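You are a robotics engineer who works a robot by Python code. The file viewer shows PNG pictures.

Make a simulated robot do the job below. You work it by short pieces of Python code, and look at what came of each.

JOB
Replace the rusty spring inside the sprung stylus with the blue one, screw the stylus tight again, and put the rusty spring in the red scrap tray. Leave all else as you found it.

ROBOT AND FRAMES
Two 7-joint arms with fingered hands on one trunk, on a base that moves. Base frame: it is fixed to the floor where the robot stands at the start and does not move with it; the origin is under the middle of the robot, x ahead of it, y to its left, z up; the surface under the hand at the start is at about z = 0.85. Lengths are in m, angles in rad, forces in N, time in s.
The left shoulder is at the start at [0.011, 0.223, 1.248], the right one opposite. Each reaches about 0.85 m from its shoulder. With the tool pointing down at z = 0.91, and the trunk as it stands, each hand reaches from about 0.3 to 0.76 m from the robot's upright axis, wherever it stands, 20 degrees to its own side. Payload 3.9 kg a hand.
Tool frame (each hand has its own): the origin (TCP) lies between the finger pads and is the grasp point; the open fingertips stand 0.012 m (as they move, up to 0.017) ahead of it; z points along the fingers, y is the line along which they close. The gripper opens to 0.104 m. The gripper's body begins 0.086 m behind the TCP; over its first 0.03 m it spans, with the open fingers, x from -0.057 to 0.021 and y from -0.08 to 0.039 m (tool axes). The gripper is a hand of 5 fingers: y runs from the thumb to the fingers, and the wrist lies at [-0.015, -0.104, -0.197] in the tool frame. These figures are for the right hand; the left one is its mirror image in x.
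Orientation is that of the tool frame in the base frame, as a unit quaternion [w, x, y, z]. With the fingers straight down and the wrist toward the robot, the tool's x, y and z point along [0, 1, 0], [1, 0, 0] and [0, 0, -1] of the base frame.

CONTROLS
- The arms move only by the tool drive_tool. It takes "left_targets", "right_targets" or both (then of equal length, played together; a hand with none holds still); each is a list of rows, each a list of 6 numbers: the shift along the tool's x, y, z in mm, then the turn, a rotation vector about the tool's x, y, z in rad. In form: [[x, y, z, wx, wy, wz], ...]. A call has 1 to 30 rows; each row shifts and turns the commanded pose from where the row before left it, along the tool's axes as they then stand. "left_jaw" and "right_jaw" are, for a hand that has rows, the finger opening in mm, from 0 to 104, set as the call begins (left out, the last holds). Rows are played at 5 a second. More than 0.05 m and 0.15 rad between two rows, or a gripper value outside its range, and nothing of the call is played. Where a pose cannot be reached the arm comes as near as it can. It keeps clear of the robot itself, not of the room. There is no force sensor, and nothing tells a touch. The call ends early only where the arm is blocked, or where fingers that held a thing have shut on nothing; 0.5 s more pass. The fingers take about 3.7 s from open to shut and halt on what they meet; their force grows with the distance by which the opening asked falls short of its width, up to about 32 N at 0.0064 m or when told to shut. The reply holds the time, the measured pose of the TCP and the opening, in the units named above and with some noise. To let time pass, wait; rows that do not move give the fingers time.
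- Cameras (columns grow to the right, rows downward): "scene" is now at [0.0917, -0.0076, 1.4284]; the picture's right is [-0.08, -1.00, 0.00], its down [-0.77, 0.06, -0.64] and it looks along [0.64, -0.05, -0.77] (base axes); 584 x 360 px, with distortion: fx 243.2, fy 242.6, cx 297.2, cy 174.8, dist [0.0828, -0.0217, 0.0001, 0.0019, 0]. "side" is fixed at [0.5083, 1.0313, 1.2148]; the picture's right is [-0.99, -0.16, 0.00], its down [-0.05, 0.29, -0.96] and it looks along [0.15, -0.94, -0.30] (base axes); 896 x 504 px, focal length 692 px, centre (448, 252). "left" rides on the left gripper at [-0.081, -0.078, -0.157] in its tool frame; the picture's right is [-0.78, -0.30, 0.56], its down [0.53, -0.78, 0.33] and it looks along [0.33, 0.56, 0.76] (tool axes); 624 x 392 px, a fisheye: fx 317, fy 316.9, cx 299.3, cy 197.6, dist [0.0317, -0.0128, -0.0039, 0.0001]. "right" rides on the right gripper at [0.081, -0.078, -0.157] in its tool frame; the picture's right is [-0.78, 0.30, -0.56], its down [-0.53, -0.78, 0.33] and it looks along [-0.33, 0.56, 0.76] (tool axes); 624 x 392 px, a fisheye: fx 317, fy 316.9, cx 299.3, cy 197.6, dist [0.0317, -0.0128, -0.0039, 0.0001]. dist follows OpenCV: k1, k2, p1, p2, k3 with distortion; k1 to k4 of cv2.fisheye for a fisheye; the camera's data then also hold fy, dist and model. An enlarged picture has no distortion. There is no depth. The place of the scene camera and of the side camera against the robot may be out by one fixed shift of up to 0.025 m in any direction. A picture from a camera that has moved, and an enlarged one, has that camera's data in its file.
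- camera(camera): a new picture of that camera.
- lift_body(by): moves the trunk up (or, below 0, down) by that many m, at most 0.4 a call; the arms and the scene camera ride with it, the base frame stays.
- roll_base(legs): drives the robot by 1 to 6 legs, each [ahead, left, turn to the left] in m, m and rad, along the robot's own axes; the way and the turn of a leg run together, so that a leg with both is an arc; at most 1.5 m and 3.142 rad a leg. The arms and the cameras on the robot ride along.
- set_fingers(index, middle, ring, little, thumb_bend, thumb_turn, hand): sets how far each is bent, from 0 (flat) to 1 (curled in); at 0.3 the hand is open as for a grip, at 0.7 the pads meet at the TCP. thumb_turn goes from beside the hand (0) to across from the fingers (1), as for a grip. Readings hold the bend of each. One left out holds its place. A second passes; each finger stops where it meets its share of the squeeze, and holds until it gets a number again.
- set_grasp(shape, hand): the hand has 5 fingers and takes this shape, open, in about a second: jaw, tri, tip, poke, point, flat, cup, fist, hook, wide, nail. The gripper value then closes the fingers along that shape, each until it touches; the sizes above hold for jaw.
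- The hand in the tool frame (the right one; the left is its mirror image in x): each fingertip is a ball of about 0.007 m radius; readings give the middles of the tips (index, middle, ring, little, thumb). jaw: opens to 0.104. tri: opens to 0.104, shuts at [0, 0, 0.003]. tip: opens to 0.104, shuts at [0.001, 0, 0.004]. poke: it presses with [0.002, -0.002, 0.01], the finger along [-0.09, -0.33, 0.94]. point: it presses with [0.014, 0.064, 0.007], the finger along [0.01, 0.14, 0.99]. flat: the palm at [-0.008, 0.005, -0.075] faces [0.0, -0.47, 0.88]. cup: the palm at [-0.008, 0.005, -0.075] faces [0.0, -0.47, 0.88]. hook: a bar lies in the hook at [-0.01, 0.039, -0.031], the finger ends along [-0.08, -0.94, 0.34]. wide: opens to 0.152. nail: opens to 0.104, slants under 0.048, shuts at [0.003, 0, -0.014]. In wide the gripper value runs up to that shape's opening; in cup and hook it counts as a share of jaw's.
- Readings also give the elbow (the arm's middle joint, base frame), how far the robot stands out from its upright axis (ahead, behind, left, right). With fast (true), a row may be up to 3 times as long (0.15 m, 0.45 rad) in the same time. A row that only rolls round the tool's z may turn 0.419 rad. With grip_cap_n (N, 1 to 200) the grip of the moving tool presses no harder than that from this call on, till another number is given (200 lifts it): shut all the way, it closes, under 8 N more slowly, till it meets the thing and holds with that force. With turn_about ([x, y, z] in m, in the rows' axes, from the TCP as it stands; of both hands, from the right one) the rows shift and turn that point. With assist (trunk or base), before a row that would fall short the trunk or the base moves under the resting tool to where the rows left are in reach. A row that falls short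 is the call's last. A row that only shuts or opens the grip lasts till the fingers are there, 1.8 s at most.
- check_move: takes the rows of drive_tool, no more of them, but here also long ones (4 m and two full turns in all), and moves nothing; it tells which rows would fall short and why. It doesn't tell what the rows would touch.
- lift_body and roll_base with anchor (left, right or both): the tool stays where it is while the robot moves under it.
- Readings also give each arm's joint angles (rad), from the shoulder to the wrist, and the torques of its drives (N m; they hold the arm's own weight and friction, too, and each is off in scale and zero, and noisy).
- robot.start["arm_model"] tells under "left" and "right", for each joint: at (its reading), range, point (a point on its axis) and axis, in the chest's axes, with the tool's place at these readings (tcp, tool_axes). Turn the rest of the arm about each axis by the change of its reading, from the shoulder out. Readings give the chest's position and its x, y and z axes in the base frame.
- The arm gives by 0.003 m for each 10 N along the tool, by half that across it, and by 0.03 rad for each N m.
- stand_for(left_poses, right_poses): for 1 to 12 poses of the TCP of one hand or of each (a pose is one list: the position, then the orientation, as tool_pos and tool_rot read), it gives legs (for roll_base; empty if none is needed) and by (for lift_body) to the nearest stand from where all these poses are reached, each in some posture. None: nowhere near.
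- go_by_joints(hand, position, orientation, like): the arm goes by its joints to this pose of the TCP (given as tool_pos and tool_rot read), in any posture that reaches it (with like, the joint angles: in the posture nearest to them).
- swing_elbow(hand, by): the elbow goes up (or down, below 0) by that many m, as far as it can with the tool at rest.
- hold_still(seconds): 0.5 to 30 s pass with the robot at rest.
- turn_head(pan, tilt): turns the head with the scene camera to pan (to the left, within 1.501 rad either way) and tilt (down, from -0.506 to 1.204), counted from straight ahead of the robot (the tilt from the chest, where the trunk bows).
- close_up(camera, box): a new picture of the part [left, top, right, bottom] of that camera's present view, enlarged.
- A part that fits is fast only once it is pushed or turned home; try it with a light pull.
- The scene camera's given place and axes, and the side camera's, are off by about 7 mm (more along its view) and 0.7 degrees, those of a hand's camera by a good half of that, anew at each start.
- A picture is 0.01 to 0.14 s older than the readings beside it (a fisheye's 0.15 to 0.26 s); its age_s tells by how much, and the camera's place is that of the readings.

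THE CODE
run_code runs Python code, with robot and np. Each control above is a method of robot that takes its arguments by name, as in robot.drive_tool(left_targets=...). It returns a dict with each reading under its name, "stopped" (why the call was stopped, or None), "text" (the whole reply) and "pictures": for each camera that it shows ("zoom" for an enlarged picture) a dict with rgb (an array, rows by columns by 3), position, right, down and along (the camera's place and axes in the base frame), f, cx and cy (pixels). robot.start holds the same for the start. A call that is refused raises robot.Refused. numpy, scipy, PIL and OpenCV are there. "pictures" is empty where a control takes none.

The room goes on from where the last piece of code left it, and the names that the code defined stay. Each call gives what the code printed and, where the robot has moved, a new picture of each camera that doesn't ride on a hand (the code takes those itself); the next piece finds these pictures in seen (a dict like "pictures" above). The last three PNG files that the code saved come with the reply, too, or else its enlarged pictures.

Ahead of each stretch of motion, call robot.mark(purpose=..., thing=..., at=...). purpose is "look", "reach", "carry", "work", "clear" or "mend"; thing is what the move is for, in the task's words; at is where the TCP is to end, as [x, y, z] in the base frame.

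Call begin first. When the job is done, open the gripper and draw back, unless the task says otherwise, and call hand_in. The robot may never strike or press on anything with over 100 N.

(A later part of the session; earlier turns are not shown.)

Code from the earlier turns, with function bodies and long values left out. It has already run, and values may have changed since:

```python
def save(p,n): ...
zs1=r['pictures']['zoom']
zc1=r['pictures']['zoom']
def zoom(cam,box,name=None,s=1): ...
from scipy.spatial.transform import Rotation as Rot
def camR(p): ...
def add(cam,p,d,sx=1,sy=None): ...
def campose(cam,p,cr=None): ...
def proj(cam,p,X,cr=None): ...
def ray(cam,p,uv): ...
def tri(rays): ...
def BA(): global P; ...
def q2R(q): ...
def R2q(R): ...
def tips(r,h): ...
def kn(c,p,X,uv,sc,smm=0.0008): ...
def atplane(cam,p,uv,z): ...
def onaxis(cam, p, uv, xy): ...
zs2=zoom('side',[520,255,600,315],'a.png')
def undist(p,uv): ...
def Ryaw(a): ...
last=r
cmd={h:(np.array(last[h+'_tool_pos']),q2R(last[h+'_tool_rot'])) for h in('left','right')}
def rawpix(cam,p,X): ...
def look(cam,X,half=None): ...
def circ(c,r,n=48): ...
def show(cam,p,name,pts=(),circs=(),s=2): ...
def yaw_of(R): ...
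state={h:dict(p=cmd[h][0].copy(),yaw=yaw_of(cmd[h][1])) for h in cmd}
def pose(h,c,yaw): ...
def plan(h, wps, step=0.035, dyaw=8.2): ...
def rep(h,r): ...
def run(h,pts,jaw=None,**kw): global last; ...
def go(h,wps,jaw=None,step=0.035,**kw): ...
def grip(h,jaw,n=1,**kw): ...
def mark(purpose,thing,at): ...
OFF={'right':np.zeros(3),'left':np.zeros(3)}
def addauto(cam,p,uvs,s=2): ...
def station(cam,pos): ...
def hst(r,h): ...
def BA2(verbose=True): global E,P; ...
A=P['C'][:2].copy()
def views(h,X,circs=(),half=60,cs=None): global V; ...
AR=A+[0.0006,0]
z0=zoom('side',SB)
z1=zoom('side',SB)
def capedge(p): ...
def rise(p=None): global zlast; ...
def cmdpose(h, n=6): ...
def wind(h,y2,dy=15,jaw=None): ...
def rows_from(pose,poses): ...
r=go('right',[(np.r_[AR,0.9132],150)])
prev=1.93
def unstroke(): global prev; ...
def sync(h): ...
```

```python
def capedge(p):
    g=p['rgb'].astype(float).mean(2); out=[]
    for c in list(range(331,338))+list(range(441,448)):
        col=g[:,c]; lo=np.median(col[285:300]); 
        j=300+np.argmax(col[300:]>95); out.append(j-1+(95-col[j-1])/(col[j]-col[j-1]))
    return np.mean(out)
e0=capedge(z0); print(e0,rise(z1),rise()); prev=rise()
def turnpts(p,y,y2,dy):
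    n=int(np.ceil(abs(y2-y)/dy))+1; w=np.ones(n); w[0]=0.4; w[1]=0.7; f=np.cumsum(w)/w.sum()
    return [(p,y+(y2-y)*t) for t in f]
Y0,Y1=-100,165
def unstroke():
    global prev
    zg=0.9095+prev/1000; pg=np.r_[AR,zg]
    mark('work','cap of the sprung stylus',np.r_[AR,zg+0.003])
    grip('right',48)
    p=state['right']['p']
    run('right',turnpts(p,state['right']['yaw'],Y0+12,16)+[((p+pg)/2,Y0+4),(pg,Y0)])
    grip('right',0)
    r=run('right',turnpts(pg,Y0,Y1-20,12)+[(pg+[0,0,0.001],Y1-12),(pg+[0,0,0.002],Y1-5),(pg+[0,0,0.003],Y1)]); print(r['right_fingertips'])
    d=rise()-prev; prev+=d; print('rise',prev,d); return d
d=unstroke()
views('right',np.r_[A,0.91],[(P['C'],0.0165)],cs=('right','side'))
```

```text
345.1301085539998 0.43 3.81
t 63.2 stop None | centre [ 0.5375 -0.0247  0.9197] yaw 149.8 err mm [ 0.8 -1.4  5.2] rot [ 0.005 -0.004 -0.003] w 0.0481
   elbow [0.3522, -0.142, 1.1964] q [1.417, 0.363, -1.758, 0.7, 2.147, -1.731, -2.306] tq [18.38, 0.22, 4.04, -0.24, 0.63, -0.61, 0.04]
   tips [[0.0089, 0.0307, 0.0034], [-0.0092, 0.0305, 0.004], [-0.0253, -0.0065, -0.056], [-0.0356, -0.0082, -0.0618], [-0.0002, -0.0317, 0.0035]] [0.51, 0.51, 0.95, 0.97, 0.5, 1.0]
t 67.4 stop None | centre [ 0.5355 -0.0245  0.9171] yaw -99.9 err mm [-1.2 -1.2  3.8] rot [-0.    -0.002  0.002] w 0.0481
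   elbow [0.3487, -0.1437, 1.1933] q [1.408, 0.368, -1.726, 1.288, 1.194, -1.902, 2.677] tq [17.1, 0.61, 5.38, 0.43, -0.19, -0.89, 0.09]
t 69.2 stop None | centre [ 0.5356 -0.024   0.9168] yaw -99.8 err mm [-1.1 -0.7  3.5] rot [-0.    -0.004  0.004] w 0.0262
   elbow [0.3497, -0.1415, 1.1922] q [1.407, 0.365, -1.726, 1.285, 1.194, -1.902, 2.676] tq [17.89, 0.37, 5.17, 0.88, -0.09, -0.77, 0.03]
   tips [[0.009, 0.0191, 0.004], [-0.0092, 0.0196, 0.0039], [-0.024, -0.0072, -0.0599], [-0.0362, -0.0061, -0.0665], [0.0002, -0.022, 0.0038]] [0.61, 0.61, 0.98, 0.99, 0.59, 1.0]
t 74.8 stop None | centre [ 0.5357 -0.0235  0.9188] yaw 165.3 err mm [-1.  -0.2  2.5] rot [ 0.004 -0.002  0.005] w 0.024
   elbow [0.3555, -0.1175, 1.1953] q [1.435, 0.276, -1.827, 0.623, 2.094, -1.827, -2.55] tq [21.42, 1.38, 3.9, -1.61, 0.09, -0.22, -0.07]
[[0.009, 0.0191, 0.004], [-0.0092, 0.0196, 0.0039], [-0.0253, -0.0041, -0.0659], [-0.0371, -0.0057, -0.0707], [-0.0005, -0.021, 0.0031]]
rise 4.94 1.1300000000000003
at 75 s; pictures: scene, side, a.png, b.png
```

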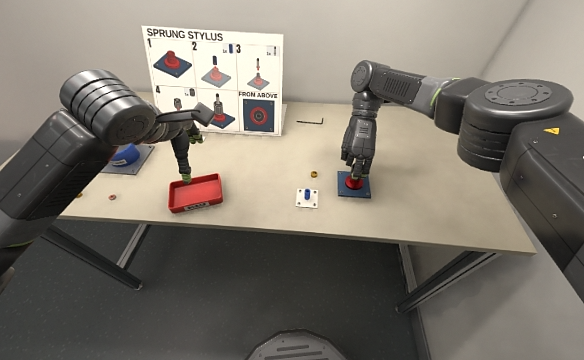

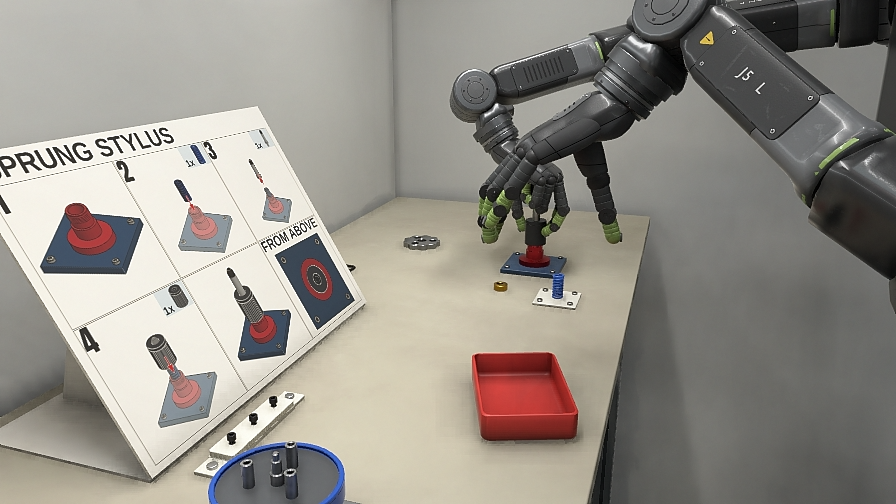

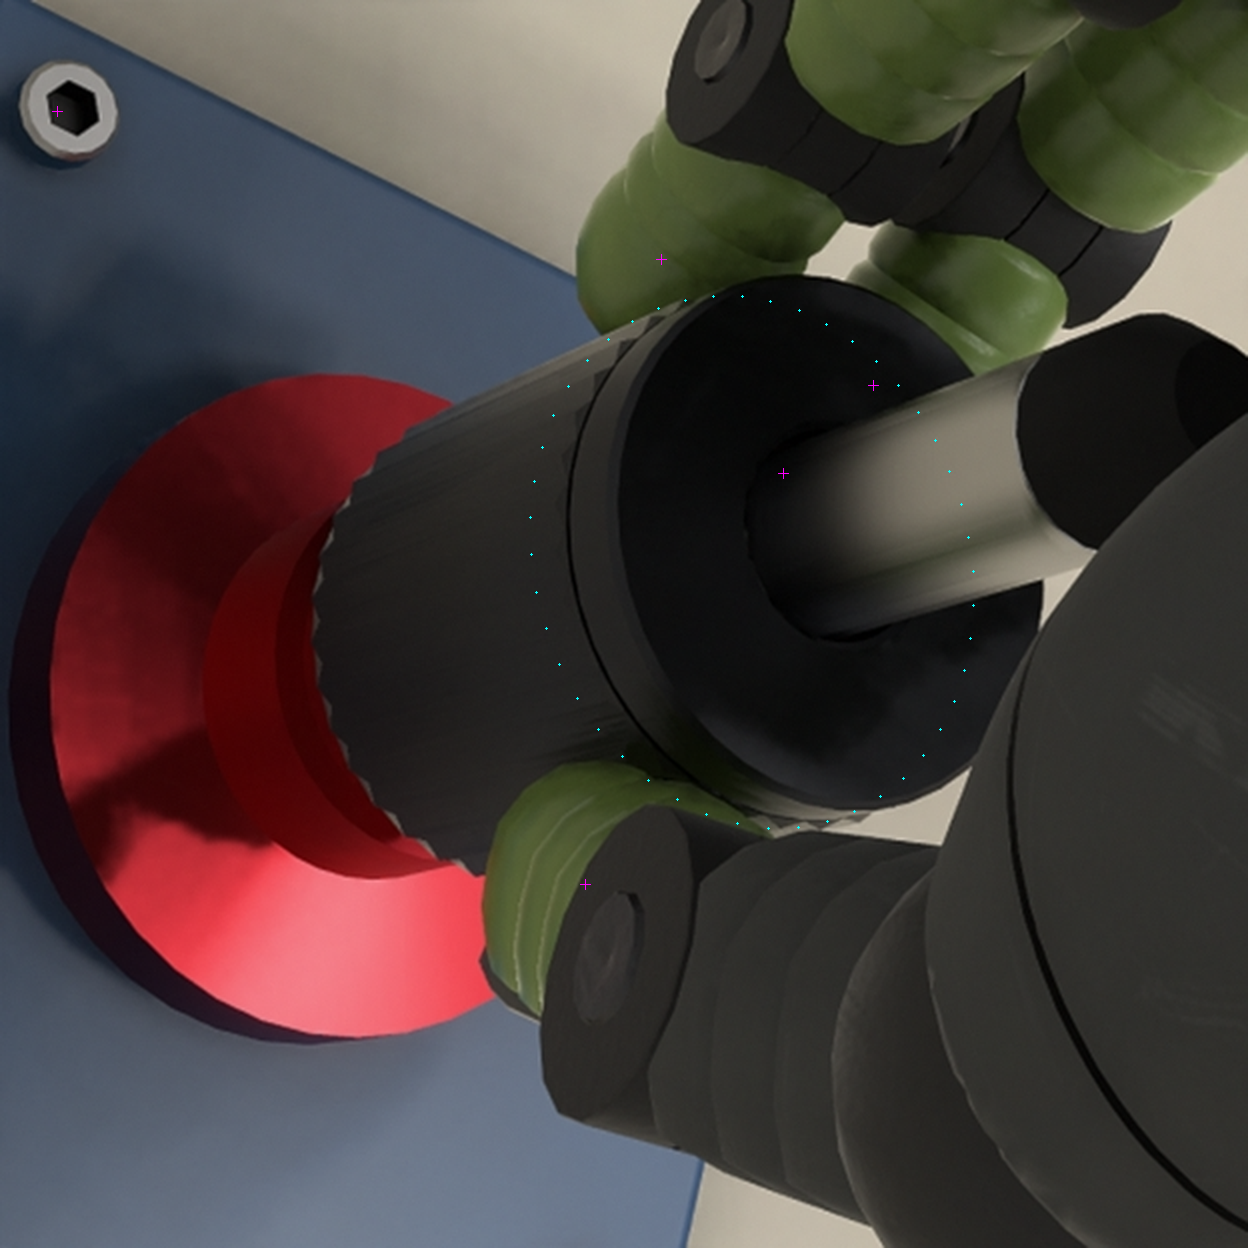

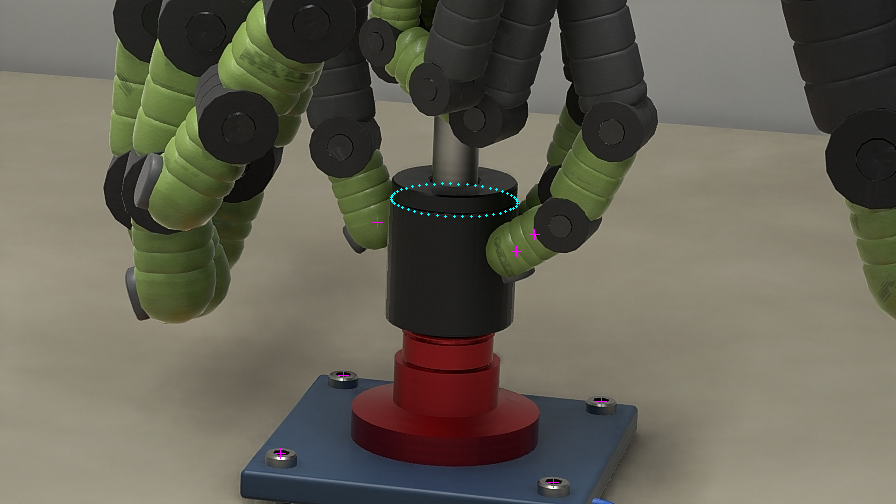

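```python
for i in range(3):
    d=unstroke()
    if abs(d-1.1)>0.3: break
views('right',np.r_[A,0.91],[(P['C'],0.0165)],cs=('right','side'))
```

```text
t 76.5 stop None | centre [ 0.5369 -0.025   0.9191] yaw 165.0 err mm [ 0.2 -1.7  2.8] rot [0.002 0.001 0.001] w 0.0482
   elbow [0.3581, -0.1156, 1.1997] q [1.436, 0.274, -1.827, 0.618, 2.094, -1.829, -2.546] tq [18.75, 0.61, 3.67, -0.83, 0.48, -0.76, 0.06]
   tips [[0.0094, 0.0309, 0.0033], [-0.0077, 0.031, 0.0036], [-0.0246, -0.0073, -0.0558], [-0.0362, -0.0087, -0.0628], [0.0003, -0.0317, 0.0033]] [0.52, 0.51, 0.95, 0.97, 0.52, 1.0]
t 81.1 stop None | centre [ 0.5359 -0.024   0.917 ] yaw -100.0 err mm [-0.8 -0.7  2.6] rot [ 0.006 -0.003  0.   ] w 0.0482
   elbow [0.3485, -0.1427, 1.1976] q [1.429, 0.367, -1.758, 1.288, 1.225, -1.881, 2.681] tq [17.0, -0.2, 4.89, 0.07, -0.18, -0.88, 0.08]
t 82.8 stop None | centre [ 0.5374 -0.0233  0.9178] yaw -99.9 err mm [0.7 0.  3.4] rot [ 0.004 -0.     0.002] w 0.0267
   elbow [0.351, -0.1422, 1.1953] q [1.429, 0.365, -1.759, 1.286, 1.223, -1.881, 2.681] tq [17.46, 1.85, 5.09, 0.56, -0.35, -1.08, 0.14]
   tips [[0.0089, 0.0193, 0.0042], [-0.0092, 0.0197, 0.0026], [-0.0251, -0.0066, -0.0595], [-0.0355, -0.0067, -0.0665], [0.0006, -0.0204, 0.0032]] [0.61, 0.61, 0.98, 0.99, 0.59, 1.0]
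t 89.2 stop None | centre [ 0.5372 -0.0227  0.9212] yaw 165.1 err mm [0.5 0.6 3.8] rot [ 0.007 -0.002  0.002] w 0.0264
   elbow [0.3565, -0.1176, 1.2] q [1.436, 0.281, -1.819, 0.628, 2.093, -1.827, -2.545] tq [18.86, 0.08, 3.57, -0.87, 0.42, -0.72, 0.0]
[[0.0089, 0.0193, 0.0042], [-0.0093, 0.0199, 0.0035], [-0.0244, -0.0044, -0.0643], [-0.0375, -0.0045, -0.0707], [0.0008, -0.0207, 0.0029]]
rise 8.37 3.429999999999999
at 89 s; pictures: scene, side, a.png, b.png
```

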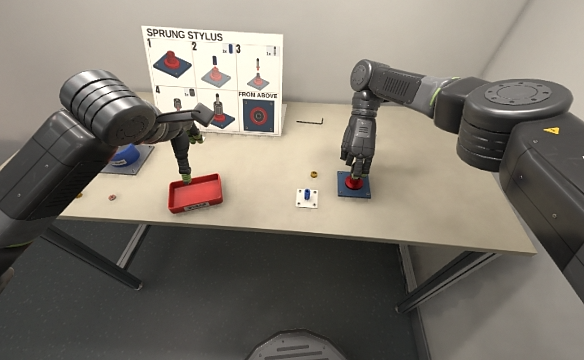

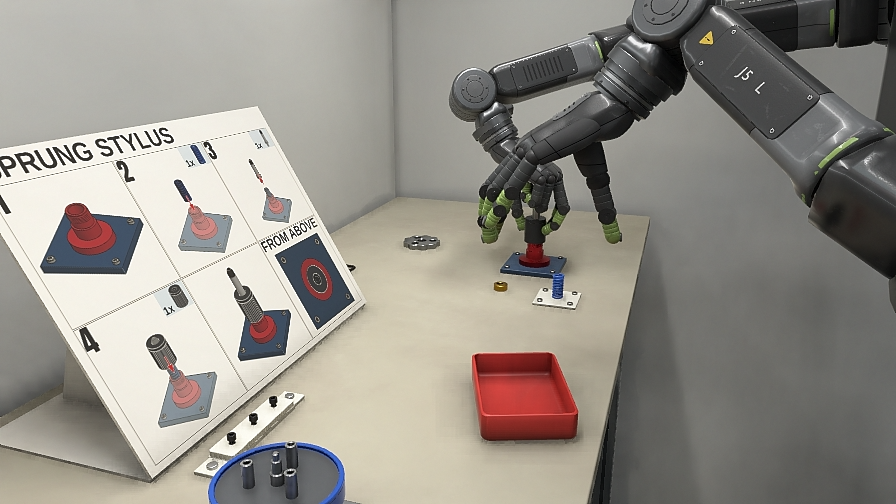

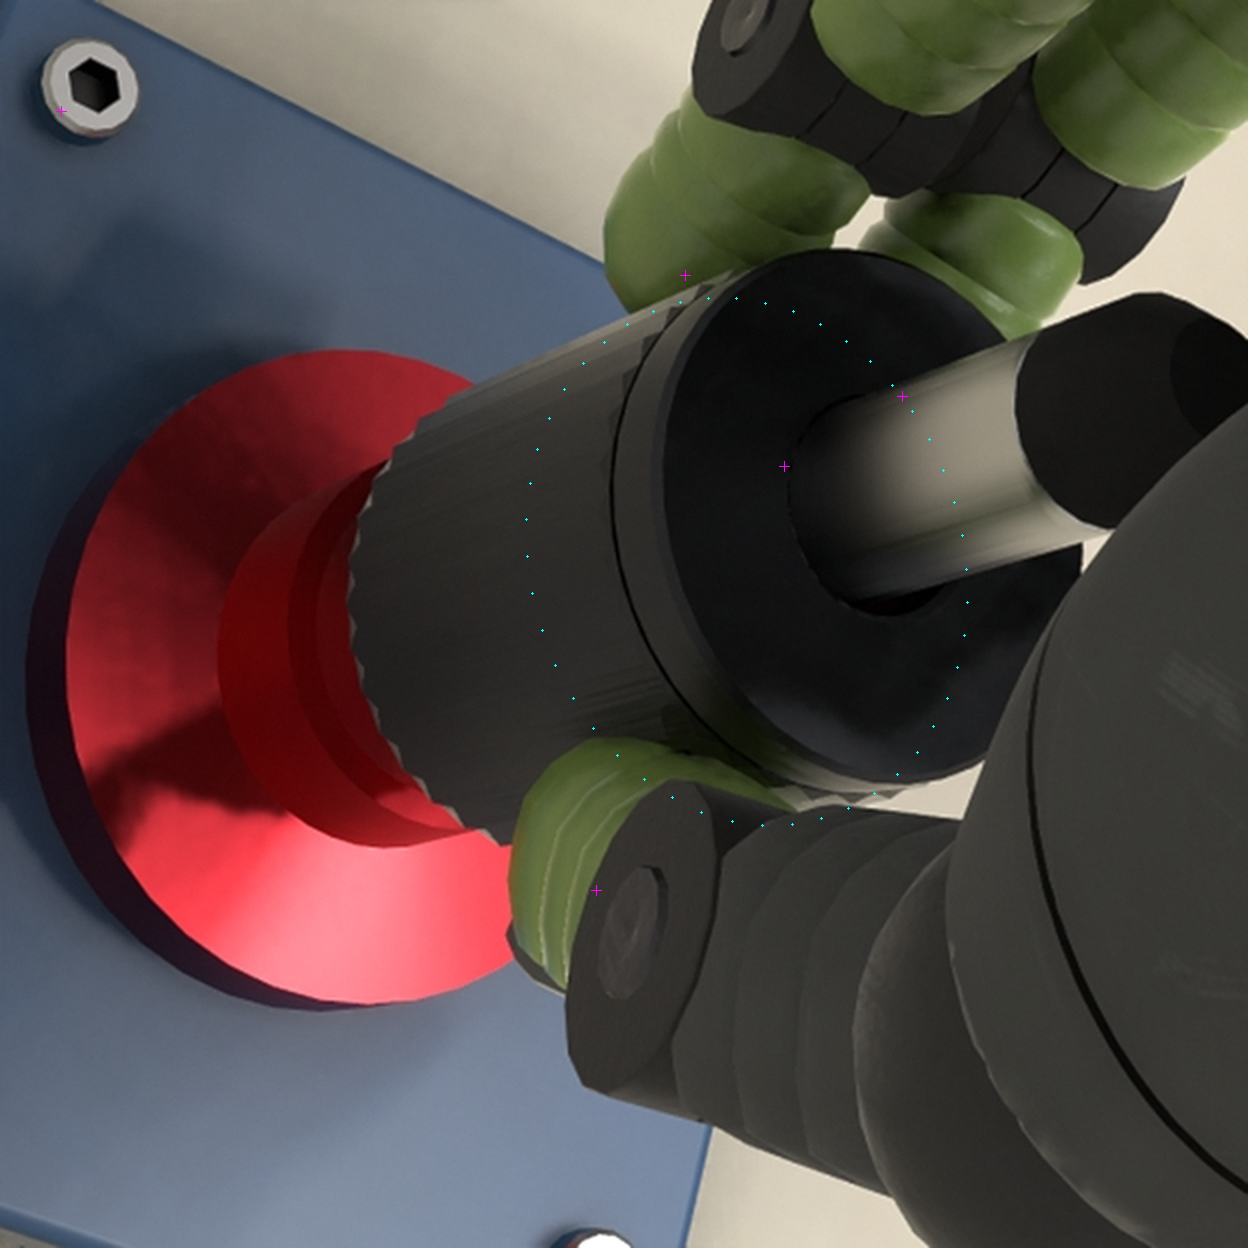

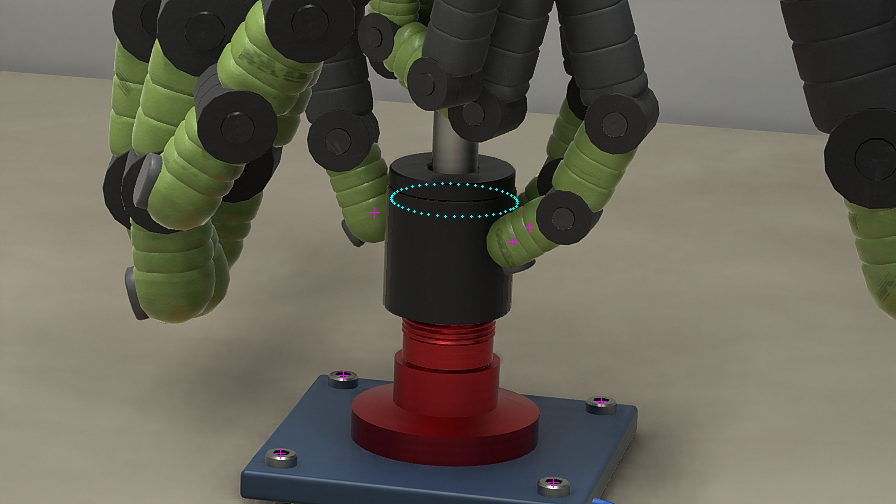

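```python
print(state['right'])
AC=AR+[-0.0004,0]
pts=plan('right',[(np.r_[AC,0.955],160,0.006),(np.r_[AC,1.000],140,0.009)])
c=robot.check_move(right_targets=rows_from(cmd['right'],[pose('right',*p) for p in pts]))['text']; print(c[:200])
if c.startswith('every'):
    mark('carry','cap of the sprung stylus',np.r_[AC,1.0])
    run('right',pts)
    views('right',np.r_[A,0.935],[])
```

```text
{'p': array([ 0.5367, -0.0233,  0.9174]), 'yaw': 165}
every row is in reach
right fingertips at the last pose, as now bent (base frame): [[0.516, -0.018, 1.0], [0.526, -0.004, 1.0], [0.555, -0.007, 1.069], [0.563, 0.001, 1.074], [0.551, -0.038, 1.0]]
t 92.0 stop None | centre [ 0.5353 -0.0233  1.0028] yaw 140.2 err mm [-1.   0.   2.8] rot [0.004 0.002 0.003] w 0.0252
   elbow [0.3379, -0.1825, 1.2446] q [1.567, 0.485, -1.744, 0.904, 2.253, -1.721, -2.032] tq [18.41, 0.8, 5.05, -0.66, 0.72, -0.41, 0.02]
at 92 s; pictures: scene, side, a.png, b.png, c.png
```

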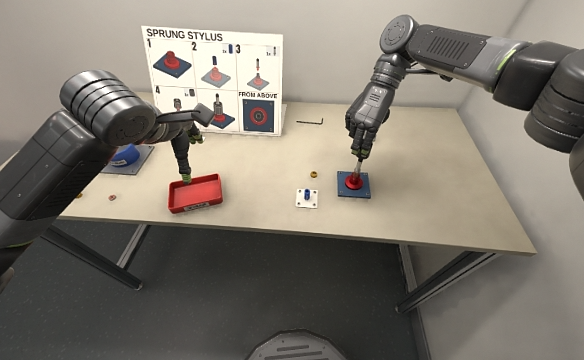

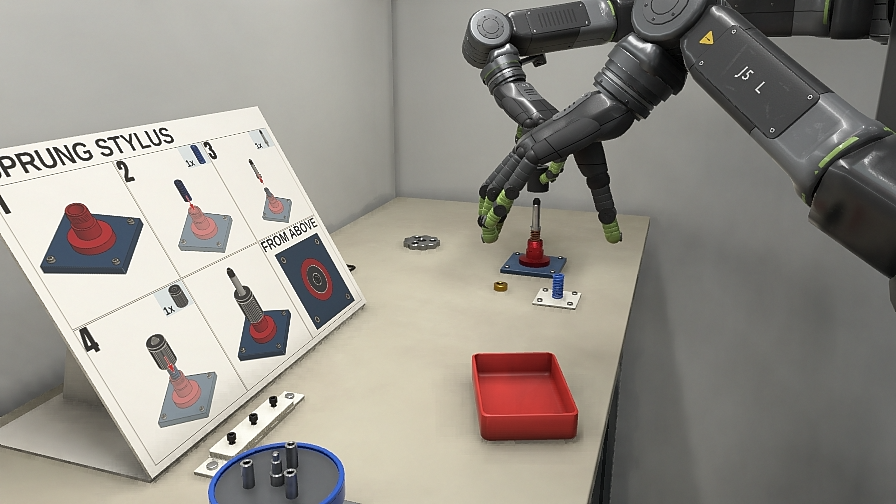

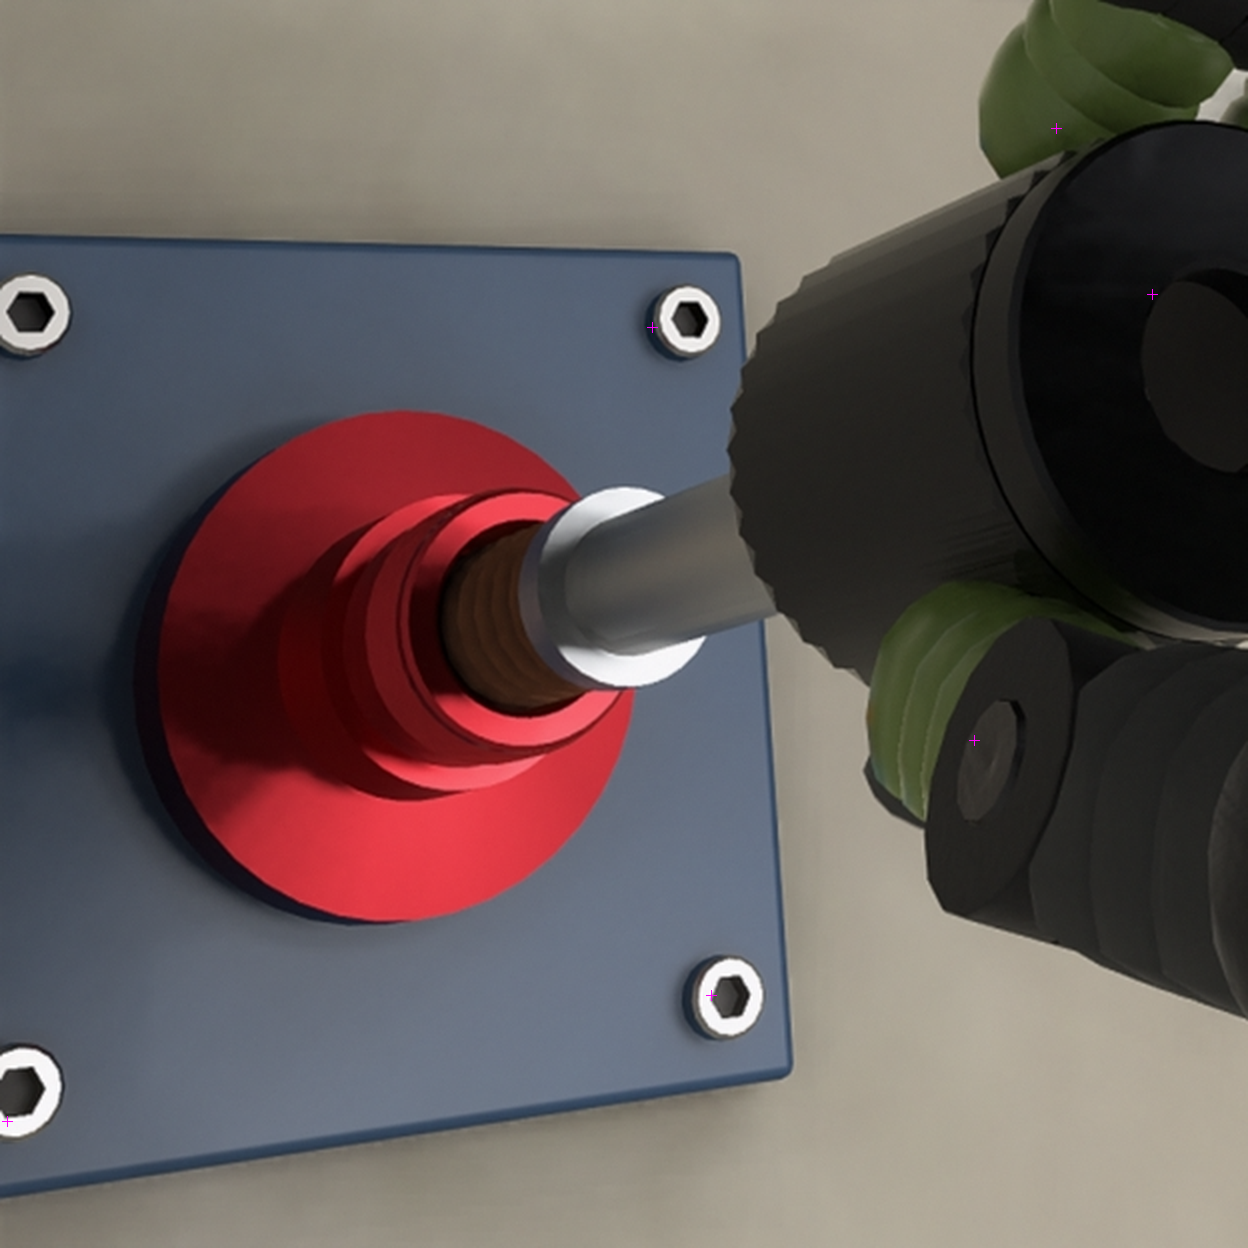

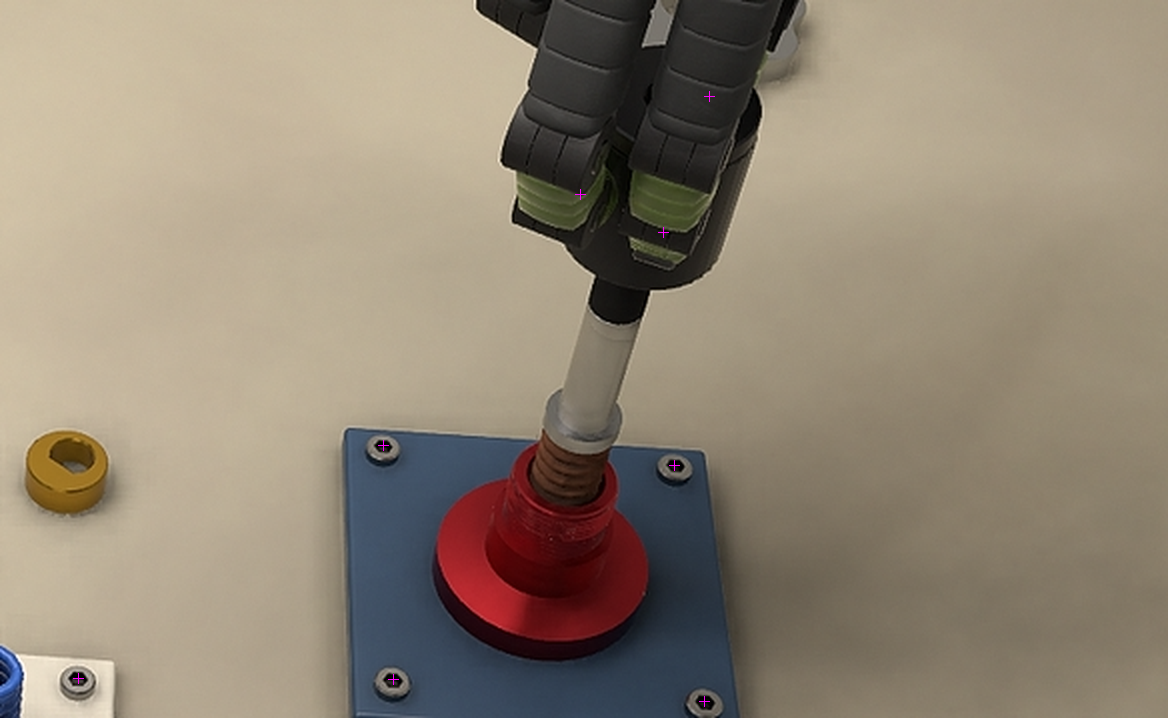

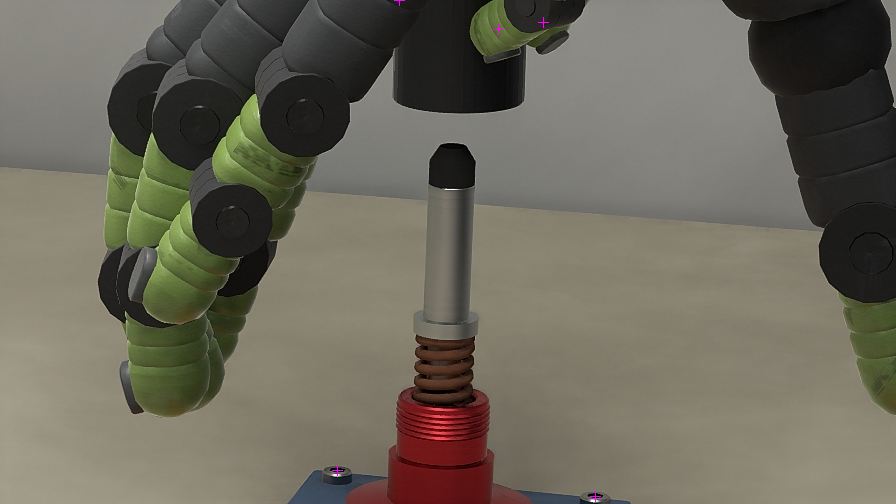

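```python
def span(cam,p,a,b,xy,n=''):
    a=onaxis(cam,p,a,xy);b=onaxis(cam,p,b,xy); print(n,(a+b)/2,round(np.linalg.norm(a-b)*1000,1)); return (a+b)/2
p=V['side']
for n,a,b in [('cap bottom',(393,97),(524,101)),('collar top',(414,316),(478,319)),('collar bottom',(414,329),(478,332)),('spring',(415,365),(474,367)),('barrel top',(399,395),(489,398)),('bore',(411,395),(477,398))]: span('side',p,a,b,A,n)
# table height from the foot of the blue plate's near corner
c_top=tri([ray('side',zs1,(210,450)),ray('scene',zc1,(627/2,249/2))])[0]; print(c_top,onaxis('side',zs1,(210,473),c_top))
c_top=tri([ray('side',zs2,(216,404)),ray('scene',zc1,(114/2,460/2))])[0]; print(c_top,onaxis('side',zs2,(216,420),c_top))
span('side',zs2,(389,173),(484,177),P['S'],'blue top');span('side',zs2,(380,353),(475,357),P['S'],'blue bottom')
zopen=zoom('side',[495,195,575,265],'a.png')
```

```text
cap bottom [ 0.5357 -0.0233  0.9768] 33.6
collar top [ 0.5365 -0.0233  0.9182] 16.7
collar bottom [ 0.5363 -0.0233  0.9147] 16.7
spring [ 0.5363 -0.0233  0.905 ] 15.4
barrel top [ 0.5361 -0.0233  0.8966] 23.6
bore [ 0.5361 -0.0233  0.8966] 17.3
[0.5871 0.0131 0.8577] [0.5871 0.0131 0.8516]
[0.532  0.1386 0.8536] [0.532  0.1386 0.8509]
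blue top [0.4982 0.1145 0.8871] 15.5
blue bottom [0.4981 0.1145 0.8553] 15.7
at 92 s; pictures: a.png
```

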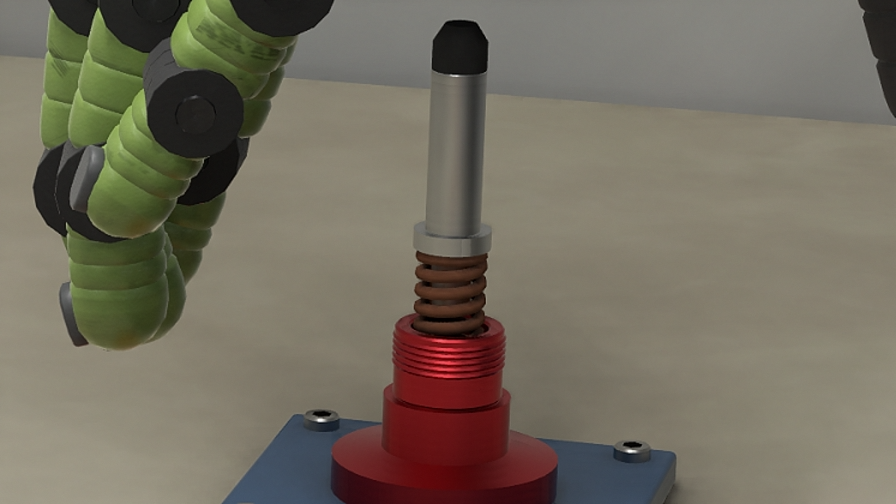

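```python
def flow(h,wps,step=0.03,blend=0.03,dyaw=8.0):
    # polyline through (point, yaw) with rounded corners and eased ends
    W=[np.r_[state[h]['p'],state[h]['yaw']]]+[np.r_[w[0],w[1]] for w in wps]; D=[W[0]]
    for i in range(1,len(W)-1):
        a,b,c=W[i-1],W[i],W[i+1]; la,lc=np.linalg.norm((a-b)[:3]),np.linalg.norm((c-b)[:3])
        s0=b+(a-b)*min(0.5,blend/la); s1=b+(c-b)*min(0.5,blend/lc)
        D+=[(1-t)**2*s0+2*t*(1-t)*b+t*t*s1 for t in np.linspace(0,1,12)]
    D=np.array(D+[W[-1]]); d=np.diff(D,axis=0)
    u=np.r_[0,np.cumsum(np.maximum(np.linalg.norm(d[:,:3],axis=1)/step,abs(d[:,3])/dyaw)+1e-9)]
    n=max(4,int(np.ceil(u[-1]+2.1))); w=np.ones(n); w[0]=w[-1]=0.3; w[1]=w[-2]=0.65
    f=np.cumsum(w)/w.sum()*u[-1]
    Q=np.array([np.interp(f,u,D[:,k]) for k in range(4)]).T
    return [(q[:3],q[3]) for q in Q]
def chk(h,pts):
    t=robot.check_move(**{h+'_targets':rows_from(cmd[h],[pose(h,*p) for p in pts[:30]])})['text']
    if not t.startswith('every'): raise RuntimeError(t)
    return pts
K=np.array([0.640,0.030])
mark('carry','cap of the sprung stylus',np.r_[K,0.8745])
run('right',chk('right',flow('right',[(np.r_[K,1.004],80),(np.r_[K,0.882],65)],blend=0.05)))
views('right',np.r_[K,0.87],[(np.r_[K,0.8513],0.017),(np.r_[K,0.8588],0.017),(np.r_[K,0.8963],0.0165)])
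```

```text
t 95.2 stop None | centre [0.6391 0.0304 0.8862] yaw 65.2 err mm [-0.9  0.4  4.2] rot [ 0.003 -0.003  0.003] w 0.0251
   elbow [0.3385, -0.1691, 1.1931] q [1.405, 0.447, -1.855, 0.869, 2.288, -0.771, -1.061] tq [19.34, 0.76, 5.26, -0.48, 0.51, 0.31, 0.0]
at 95 s; pictures: scene, side, a.png, b.png, c.png
```

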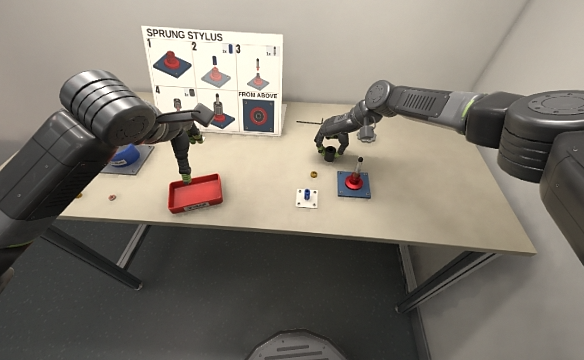

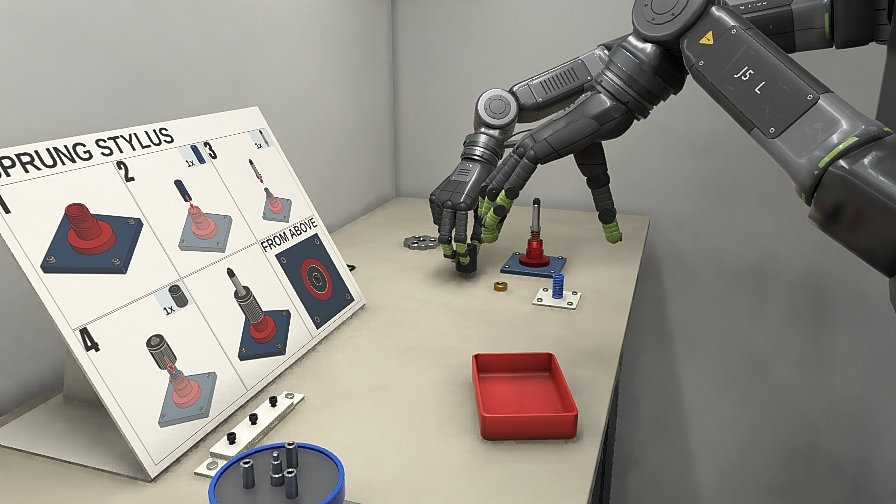

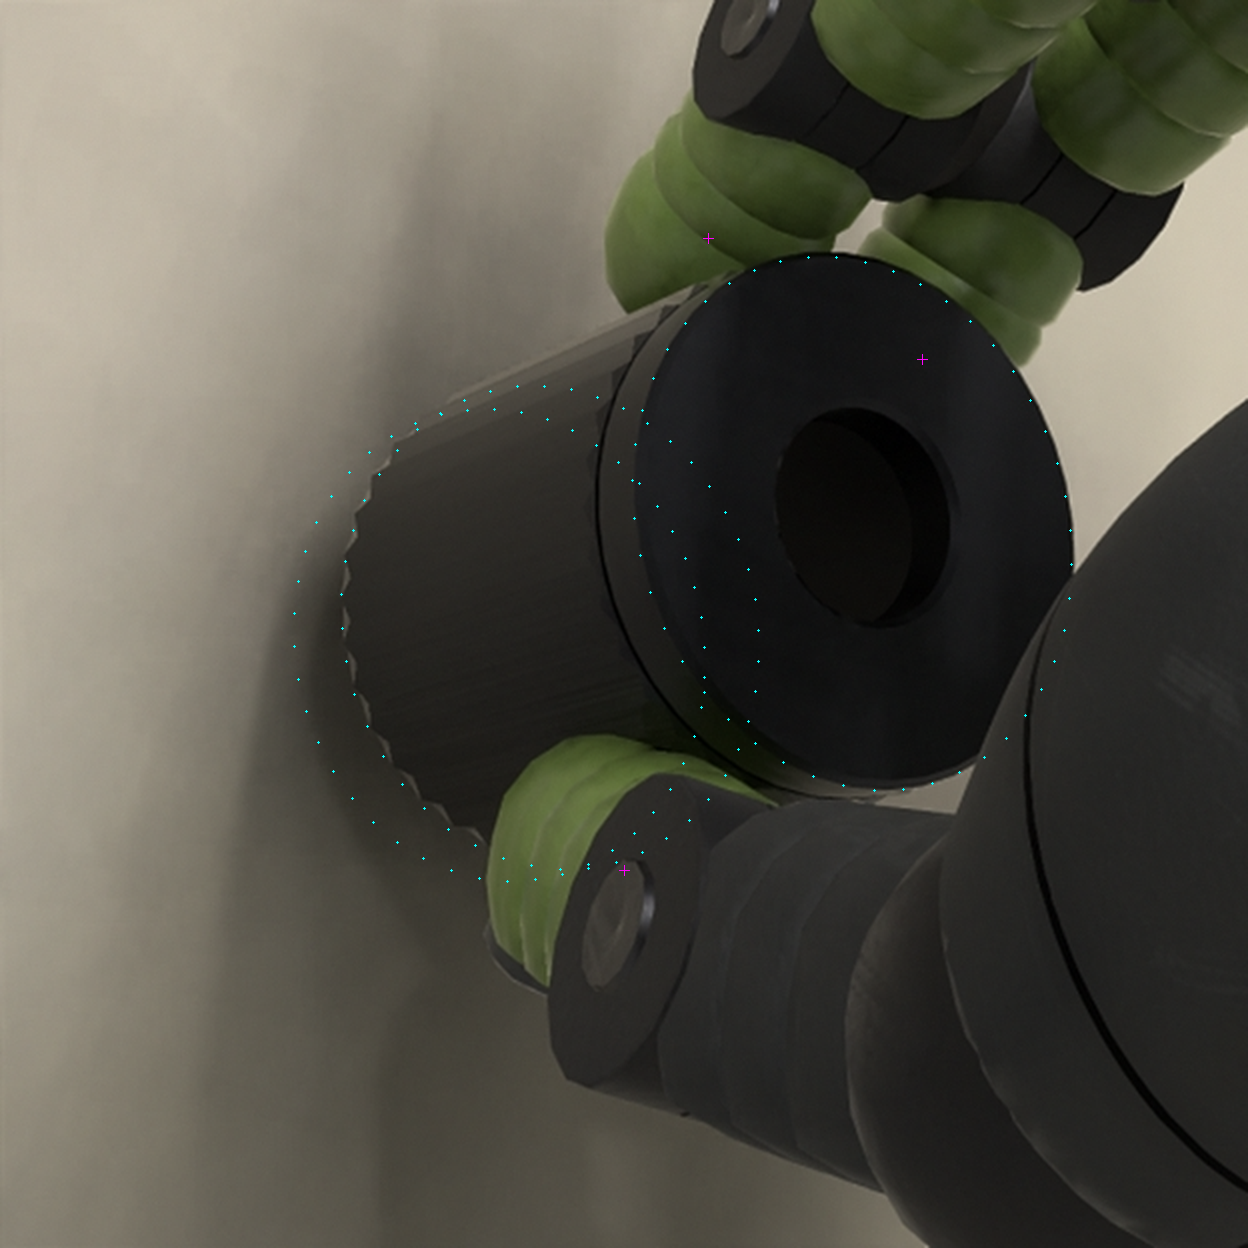

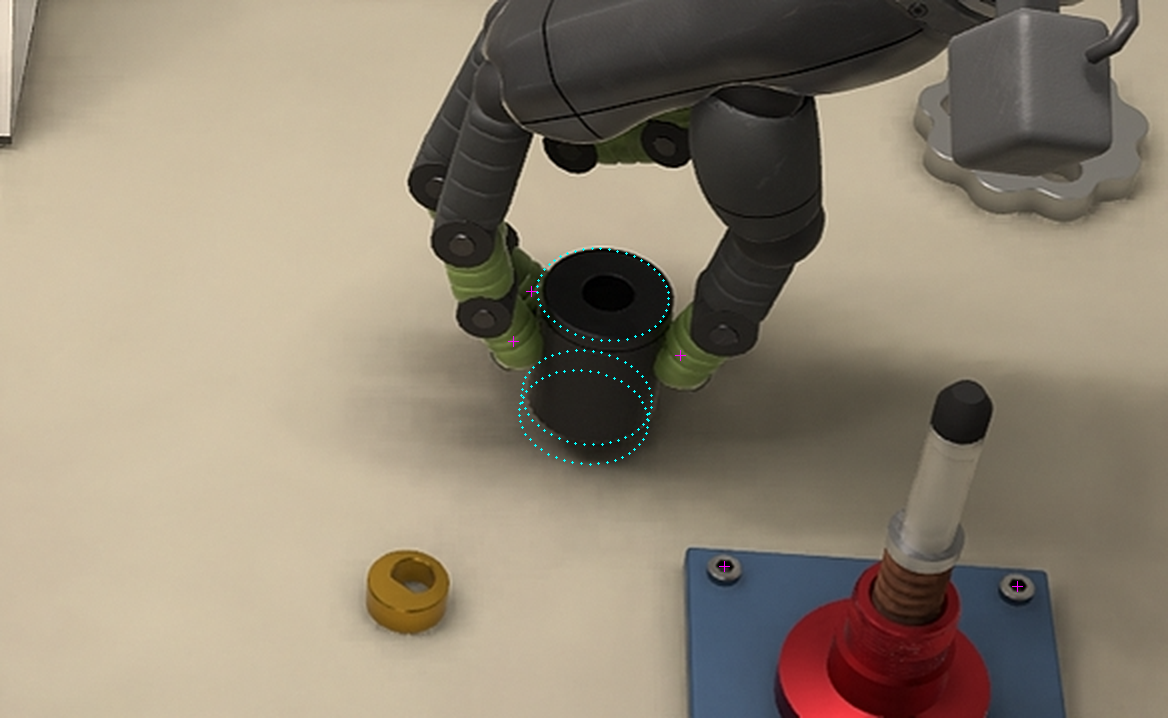

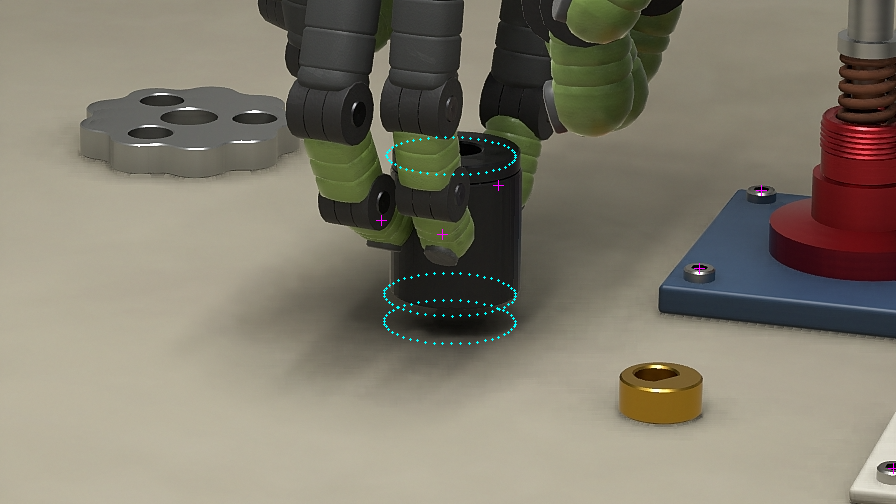

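```python
def shift(h,d):
    cmd[h]=(cmd[h][0]+np.array(d),cmd[h][1]); state[h]['p']=state[h]['p']+np.array(d)
def setoff(h,o):
    OFF[h]=np.array(o,float); state[h]['p']=cmd[h][0]+cmd[h][1]@OFF[h]
go('right',[(np.r_[K,0.8730],65,0.003)])
mark('clear','cap of the sprung stylus',np.r_[K,0.93])
grip('right',46)
shift('right',[-0.001,-0.0005,0.003]); setoff('right',[0,0.0013,0])
mark('reach','plunger of the sprung stylus',np.r_[A,0.944])
p=state['right']['p']
run('right',chk('right',flow('right',[(np.r_[p[:2],1.0],65),(np.r_[A,1.0],62),(np.r_[A,0.944],60)],blend=0.03)))
views('right',np.r_[A,0.94],[(np.r_[A,0.9182],0.0084)]); print(last['right_fingertips'],last['stands out'])
```

```text
t 96.1 stop None | centre [0.6405 0.0299 0.8762] yaw 65.2 err mm [ 0.5 -0.1  3.2] rot [ 0.002 -0.002  0.003] w 0.0251
   elbow [0.3374, -0.1683, 1.1865] q [1.382, 0.435, -1.843, 0.84, 2.29, -0.773, -1.082] tq [18.47, 0.82, 5.15, -0.77, 0.54, 0.36, 0.05]
t 97.8 stop None | centre [0.6405 0.0298 0.8764] yaw 65.2 err mm [ 0.5 -0.2  3.4] rot [ 0.003 -0.003  0.003] w 0.0456
   elbow [0.3374, -0.1683, 1.1865] q [1.384, 0.435, -1.843, 0.84, 2.29, -0.773, -1.082] tq [18.89, 1.13, 4.98, -0.11, 0.53, 0.32, 0.05]
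   tips [[0.0083, 0.0294, 0.0037], [-0.008, 0.0295, 0.0041], [-0.025, -0.0065, -0.0573], [-0.0363, -0.0069, -0.0631], [-0.0001, -0.0321, 0.0027]] [0.53, 0.52, 0.96, 0.97, 0.53, 1.0]
t 100.7 stop None | centre [ 0.5368 -0.0243  0.9441] yaw 60.2 err mm [ 0.7 -1.   0.1] rot [ 0.006 -0.002  0.004] w 0.0455
   elbow [0.2657, -0.2829, 1.2618] q [1.679, 0.859, -2.07, 1.574, 2.058, -0.572, -0.653] tq [14.73, -0.77, 6.42, -0.63, 0.26, 0.65, 0.09]
[[0.0083, 0.0294, 0.0037], [-0.008, 0.0295, 0.0041], [-0.0254, -0.0075, -0.0562], [-0.0364, -0.0085, -0.0624], [-0.0001, -0.0321, 0.0027]] [0.572, 0.324, 0.496, 0.538]
at 101 s; pictures: scene, side, a.png, b.png, c.png
```

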